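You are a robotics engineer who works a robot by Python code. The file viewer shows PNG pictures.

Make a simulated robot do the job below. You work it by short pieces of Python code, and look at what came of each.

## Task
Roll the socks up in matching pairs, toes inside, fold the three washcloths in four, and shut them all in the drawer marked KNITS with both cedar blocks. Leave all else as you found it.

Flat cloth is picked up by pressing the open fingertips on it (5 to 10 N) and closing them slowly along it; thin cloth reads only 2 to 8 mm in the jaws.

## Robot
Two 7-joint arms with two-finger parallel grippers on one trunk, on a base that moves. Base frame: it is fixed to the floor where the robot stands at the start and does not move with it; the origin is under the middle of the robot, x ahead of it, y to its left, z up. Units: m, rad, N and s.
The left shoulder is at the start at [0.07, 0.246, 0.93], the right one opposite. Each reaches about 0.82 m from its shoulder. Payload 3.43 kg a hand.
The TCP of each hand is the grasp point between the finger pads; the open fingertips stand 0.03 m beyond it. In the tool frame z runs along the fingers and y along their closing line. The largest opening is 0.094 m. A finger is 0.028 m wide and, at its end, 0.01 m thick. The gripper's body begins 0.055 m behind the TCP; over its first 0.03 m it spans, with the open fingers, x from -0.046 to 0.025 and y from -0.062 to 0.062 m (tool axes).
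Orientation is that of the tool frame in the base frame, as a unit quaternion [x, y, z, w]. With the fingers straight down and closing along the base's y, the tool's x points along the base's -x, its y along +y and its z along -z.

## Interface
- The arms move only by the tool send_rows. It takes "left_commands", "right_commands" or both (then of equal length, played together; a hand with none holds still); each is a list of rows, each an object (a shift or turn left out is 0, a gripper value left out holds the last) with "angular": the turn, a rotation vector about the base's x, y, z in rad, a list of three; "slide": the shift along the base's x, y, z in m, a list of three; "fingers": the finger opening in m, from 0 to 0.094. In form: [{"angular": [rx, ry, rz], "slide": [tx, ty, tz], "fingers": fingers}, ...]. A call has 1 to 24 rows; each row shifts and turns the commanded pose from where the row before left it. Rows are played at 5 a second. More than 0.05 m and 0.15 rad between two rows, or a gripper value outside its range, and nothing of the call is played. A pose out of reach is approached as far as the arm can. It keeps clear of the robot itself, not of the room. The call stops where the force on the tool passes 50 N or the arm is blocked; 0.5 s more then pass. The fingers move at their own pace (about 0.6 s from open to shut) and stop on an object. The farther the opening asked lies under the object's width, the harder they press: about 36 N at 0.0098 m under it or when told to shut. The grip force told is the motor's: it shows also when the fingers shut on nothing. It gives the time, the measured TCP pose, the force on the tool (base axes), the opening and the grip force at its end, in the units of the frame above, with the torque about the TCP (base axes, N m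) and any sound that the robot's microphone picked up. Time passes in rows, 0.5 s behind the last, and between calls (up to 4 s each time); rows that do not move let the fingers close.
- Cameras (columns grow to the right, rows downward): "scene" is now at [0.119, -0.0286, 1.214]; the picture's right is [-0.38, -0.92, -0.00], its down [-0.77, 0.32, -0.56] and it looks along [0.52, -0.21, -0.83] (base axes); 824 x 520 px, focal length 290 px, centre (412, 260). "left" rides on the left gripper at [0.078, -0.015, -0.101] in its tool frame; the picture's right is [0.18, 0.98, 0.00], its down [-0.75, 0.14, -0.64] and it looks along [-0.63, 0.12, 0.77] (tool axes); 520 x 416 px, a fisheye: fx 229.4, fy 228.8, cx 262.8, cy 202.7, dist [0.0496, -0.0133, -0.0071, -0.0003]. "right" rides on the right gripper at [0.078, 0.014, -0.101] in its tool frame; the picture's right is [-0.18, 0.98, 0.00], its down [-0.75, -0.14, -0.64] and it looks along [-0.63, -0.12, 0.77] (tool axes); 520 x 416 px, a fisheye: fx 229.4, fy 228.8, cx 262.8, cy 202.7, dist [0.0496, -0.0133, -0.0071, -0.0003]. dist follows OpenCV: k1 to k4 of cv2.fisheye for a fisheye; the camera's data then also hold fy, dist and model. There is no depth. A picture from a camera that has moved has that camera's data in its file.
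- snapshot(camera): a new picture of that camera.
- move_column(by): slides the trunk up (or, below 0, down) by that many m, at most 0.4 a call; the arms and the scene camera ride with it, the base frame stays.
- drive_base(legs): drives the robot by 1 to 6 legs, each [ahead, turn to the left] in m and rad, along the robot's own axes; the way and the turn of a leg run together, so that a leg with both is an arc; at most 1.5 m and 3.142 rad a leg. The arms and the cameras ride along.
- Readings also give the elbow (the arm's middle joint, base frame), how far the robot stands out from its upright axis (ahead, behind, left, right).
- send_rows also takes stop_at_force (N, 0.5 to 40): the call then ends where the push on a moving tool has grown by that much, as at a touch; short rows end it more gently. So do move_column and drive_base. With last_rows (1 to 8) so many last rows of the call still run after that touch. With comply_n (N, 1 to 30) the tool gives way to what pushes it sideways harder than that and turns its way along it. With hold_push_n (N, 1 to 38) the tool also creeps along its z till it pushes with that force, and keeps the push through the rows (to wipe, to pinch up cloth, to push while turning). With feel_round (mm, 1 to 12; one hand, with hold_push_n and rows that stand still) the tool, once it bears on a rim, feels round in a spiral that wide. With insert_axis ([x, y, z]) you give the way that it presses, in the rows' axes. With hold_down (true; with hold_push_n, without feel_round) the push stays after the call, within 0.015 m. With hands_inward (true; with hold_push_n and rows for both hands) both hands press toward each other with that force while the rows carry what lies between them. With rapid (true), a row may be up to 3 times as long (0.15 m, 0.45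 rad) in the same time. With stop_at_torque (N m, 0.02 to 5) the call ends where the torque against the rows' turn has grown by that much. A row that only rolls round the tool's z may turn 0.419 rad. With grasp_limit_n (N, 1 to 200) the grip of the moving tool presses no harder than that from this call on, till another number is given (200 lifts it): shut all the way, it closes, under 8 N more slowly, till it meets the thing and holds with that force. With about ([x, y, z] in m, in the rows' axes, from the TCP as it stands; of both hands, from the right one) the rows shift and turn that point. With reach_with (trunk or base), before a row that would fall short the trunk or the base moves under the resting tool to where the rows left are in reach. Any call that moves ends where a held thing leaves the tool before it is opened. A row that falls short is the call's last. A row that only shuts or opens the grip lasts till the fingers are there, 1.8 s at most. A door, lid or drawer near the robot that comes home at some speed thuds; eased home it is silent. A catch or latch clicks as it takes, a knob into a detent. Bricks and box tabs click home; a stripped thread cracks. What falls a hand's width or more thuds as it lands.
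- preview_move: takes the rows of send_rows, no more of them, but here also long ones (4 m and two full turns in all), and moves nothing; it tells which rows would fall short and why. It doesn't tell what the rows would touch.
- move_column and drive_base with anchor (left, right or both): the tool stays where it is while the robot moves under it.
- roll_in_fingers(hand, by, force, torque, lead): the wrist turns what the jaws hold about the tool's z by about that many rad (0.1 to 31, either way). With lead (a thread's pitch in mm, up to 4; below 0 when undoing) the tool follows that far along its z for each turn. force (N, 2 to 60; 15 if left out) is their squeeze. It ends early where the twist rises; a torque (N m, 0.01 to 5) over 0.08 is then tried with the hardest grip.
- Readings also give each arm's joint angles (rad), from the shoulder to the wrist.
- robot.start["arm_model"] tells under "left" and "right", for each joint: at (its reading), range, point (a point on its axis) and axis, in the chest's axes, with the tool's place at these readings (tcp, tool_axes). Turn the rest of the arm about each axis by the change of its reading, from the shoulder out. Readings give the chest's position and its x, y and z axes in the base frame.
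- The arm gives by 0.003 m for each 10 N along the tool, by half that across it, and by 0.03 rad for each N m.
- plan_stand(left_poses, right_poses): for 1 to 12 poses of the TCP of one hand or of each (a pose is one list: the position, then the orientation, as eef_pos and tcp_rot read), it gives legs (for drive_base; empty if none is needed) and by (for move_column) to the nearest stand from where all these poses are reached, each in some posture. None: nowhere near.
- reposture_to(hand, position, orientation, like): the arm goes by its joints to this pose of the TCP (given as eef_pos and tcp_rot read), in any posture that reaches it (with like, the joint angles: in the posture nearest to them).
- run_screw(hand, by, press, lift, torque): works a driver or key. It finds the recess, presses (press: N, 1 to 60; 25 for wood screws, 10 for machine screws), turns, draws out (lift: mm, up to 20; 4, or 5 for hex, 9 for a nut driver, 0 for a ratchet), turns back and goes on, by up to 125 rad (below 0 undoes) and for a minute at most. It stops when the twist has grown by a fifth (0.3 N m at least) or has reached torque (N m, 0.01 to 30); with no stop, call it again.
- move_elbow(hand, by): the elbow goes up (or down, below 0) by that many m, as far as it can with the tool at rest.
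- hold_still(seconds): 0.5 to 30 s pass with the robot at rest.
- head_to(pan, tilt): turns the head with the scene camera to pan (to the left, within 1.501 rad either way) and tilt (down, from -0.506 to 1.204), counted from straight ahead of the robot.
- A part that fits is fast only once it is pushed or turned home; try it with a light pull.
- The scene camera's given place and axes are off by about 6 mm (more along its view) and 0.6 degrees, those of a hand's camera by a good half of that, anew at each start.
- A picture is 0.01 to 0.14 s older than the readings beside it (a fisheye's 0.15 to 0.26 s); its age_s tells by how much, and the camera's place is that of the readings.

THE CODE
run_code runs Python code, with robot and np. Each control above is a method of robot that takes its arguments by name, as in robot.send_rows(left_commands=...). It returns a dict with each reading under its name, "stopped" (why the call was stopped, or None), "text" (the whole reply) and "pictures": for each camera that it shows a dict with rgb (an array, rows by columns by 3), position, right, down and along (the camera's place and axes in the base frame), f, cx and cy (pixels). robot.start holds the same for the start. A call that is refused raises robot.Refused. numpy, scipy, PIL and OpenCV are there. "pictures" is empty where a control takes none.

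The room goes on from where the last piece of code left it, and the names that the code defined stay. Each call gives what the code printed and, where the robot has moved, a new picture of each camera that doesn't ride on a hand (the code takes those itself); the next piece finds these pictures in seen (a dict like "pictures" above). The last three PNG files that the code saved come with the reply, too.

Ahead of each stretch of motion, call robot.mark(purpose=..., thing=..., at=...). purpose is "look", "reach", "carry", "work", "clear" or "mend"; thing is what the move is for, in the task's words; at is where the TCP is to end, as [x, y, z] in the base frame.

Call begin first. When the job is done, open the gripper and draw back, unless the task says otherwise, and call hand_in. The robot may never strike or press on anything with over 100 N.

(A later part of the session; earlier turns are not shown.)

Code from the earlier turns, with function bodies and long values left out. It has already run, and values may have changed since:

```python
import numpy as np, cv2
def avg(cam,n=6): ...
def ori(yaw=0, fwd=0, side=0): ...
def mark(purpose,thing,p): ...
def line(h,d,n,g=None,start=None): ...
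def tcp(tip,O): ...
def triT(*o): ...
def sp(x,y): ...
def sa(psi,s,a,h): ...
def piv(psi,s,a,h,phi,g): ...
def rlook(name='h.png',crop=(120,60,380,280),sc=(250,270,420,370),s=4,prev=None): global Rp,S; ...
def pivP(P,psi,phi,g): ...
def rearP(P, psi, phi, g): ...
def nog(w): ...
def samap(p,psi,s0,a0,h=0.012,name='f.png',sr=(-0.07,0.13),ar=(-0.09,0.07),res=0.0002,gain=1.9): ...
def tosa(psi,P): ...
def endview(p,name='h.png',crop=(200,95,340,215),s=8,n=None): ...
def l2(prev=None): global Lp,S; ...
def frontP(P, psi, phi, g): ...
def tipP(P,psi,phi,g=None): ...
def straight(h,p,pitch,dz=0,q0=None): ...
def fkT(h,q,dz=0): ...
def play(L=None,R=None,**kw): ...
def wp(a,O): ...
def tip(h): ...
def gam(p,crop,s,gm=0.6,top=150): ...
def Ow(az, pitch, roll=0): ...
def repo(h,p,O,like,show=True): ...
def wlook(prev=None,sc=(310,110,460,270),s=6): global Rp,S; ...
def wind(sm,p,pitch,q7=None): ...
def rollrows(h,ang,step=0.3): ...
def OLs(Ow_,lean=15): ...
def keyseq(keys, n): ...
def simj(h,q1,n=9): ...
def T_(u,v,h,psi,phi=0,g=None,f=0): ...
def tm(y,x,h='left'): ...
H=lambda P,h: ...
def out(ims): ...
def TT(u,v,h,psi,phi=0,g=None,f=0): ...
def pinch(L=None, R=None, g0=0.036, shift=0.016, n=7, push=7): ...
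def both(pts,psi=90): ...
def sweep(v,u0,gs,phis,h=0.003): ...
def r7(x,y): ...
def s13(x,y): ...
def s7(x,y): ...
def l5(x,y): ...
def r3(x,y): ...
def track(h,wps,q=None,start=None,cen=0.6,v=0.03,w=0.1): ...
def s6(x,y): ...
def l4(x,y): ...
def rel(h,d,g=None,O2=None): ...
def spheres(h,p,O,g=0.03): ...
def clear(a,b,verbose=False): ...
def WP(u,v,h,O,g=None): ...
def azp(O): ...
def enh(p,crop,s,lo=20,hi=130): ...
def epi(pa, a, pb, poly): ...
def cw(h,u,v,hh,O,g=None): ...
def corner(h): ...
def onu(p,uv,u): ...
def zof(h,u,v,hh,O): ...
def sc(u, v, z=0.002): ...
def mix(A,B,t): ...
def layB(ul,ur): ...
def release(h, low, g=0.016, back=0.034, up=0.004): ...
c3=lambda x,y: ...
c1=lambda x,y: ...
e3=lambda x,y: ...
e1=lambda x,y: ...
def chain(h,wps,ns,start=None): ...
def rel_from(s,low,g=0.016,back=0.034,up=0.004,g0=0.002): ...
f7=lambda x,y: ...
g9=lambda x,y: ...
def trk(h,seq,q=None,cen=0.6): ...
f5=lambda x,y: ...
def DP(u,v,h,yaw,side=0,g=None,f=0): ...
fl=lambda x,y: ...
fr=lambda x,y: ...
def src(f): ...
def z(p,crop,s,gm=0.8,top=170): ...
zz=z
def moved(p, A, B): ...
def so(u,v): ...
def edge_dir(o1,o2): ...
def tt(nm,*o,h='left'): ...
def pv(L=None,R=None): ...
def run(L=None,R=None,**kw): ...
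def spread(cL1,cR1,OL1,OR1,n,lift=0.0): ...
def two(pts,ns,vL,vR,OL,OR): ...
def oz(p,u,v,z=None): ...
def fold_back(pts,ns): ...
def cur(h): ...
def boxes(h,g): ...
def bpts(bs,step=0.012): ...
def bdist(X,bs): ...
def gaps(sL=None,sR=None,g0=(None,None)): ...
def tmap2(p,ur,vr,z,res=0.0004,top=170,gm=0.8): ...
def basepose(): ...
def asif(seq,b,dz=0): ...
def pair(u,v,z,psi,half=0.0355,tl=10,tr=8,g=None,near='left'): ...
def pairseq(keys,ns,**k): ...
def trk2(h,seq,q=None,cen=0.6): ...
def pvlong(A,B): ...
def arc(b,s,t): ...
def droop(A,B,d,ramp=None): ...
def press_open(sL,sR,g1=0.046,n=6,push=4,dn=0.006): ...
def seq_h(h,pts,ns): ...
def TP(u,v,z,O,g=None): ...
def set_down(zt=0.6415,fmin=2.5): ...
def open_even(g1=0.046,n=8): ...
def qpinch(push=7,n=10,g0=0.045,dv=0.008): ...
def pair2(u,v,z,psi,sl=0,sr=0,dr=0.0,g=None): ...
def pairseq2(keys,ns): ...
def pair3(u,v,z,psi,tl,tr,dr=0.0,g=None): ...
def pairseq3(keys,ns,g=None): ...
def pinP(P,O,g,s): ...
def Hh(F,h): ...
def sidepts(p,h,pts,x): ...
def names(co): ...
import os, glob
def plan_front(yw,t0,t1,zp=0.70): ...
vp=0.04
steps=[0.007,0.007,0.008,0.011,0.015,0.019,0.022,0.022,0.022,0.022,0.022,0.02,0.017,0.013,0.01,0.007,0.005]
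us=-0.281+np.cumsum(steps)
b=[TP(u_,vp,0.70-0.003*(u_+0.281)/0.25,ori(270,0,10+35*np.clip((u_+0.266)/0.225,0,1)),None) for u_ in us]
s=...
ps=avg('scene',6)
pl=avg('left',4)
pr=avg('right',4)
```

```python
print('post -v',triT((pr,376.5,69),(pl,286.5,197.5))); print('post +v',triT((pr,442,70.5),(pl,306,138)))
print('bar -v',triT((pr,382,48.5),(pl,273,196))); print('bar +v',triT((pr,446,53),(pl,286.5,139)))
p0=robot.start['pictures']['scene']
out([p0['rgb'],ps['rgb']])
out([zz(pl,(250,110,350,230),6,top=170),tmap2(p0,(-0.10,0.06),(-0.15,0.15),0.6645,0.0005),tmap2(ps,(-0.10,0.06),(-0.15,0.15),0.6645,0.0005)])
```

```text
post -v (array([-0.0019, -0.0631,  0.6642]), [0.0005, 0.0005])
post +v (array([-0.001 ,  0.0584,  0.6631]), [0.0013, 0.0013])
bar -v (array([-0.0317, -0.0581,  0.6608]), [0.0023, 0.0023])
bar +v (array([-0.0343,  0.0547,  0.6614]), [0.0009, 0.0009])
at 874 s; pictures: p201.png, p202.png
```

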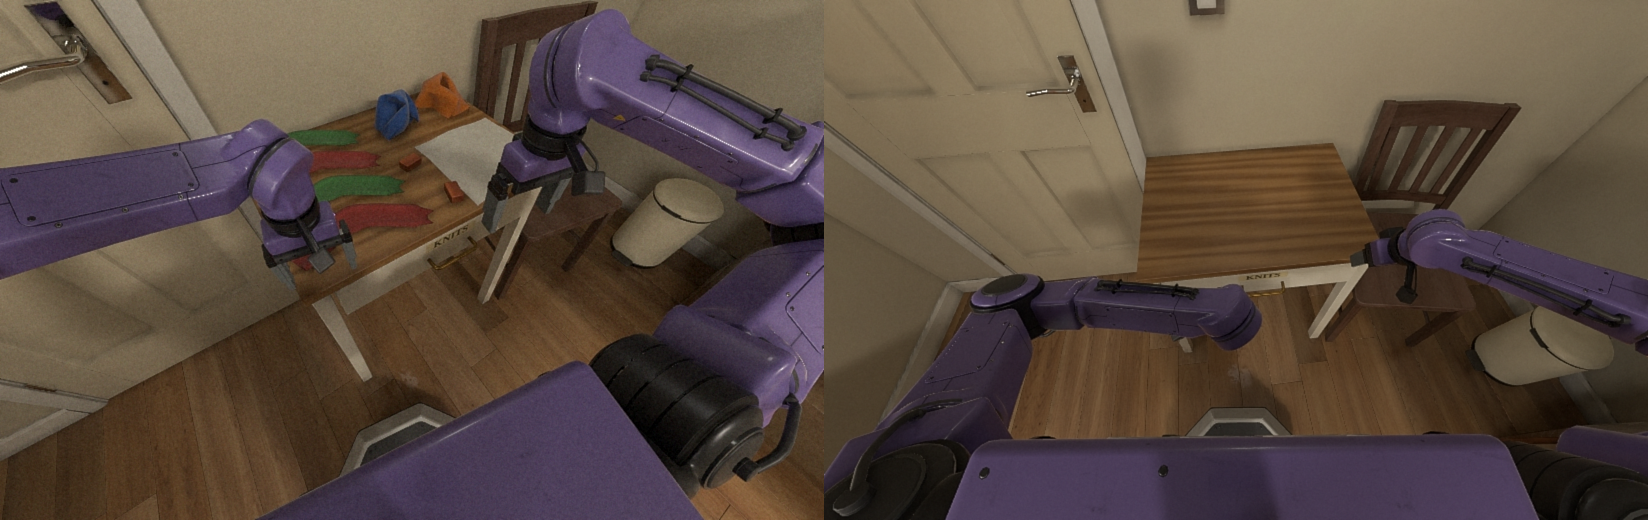

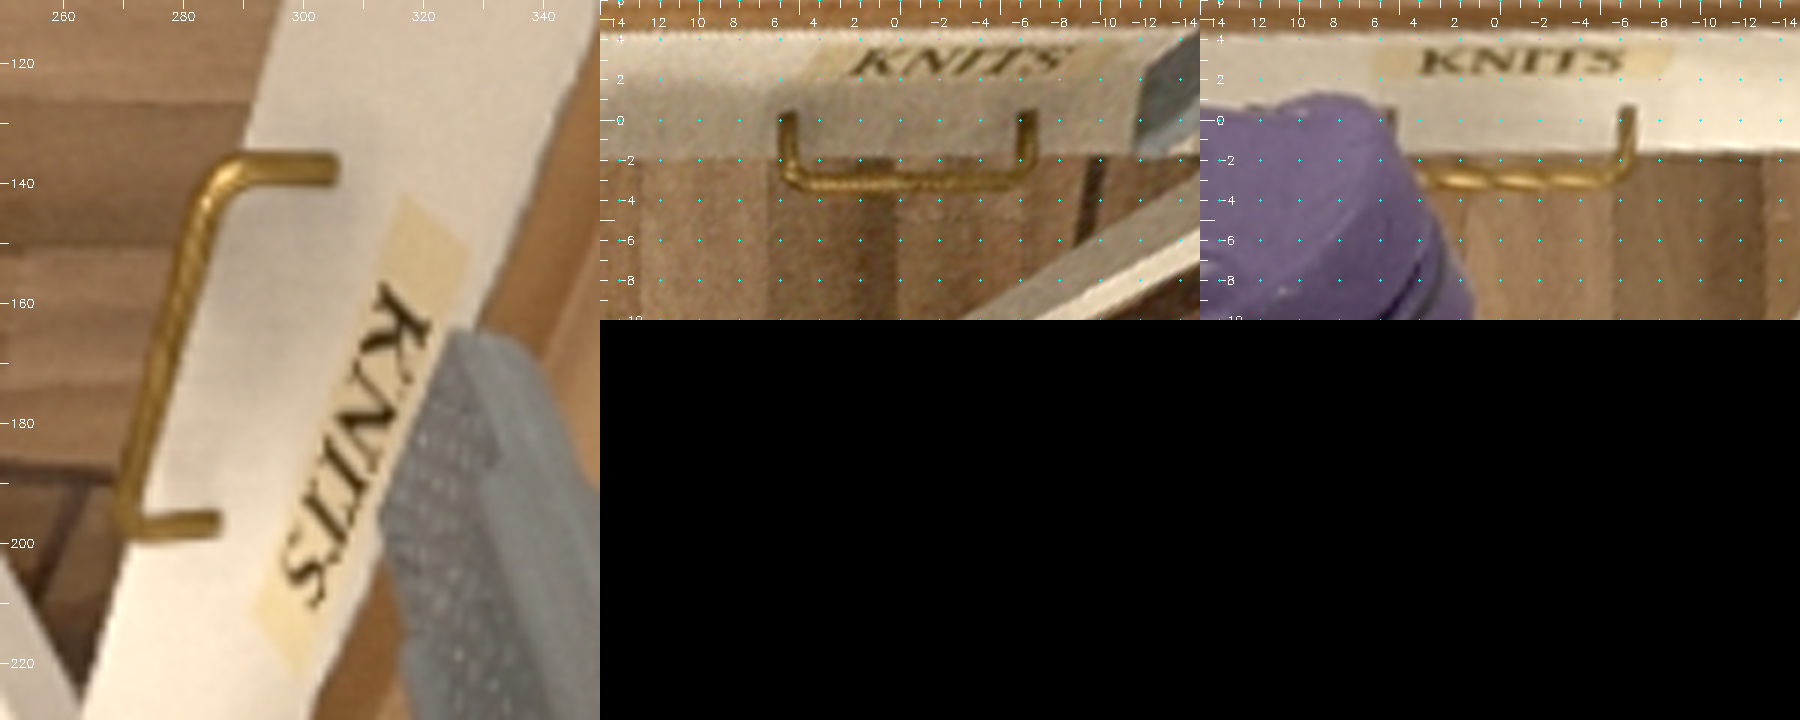

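Request:
hand_in()

```text
Handed in.
```

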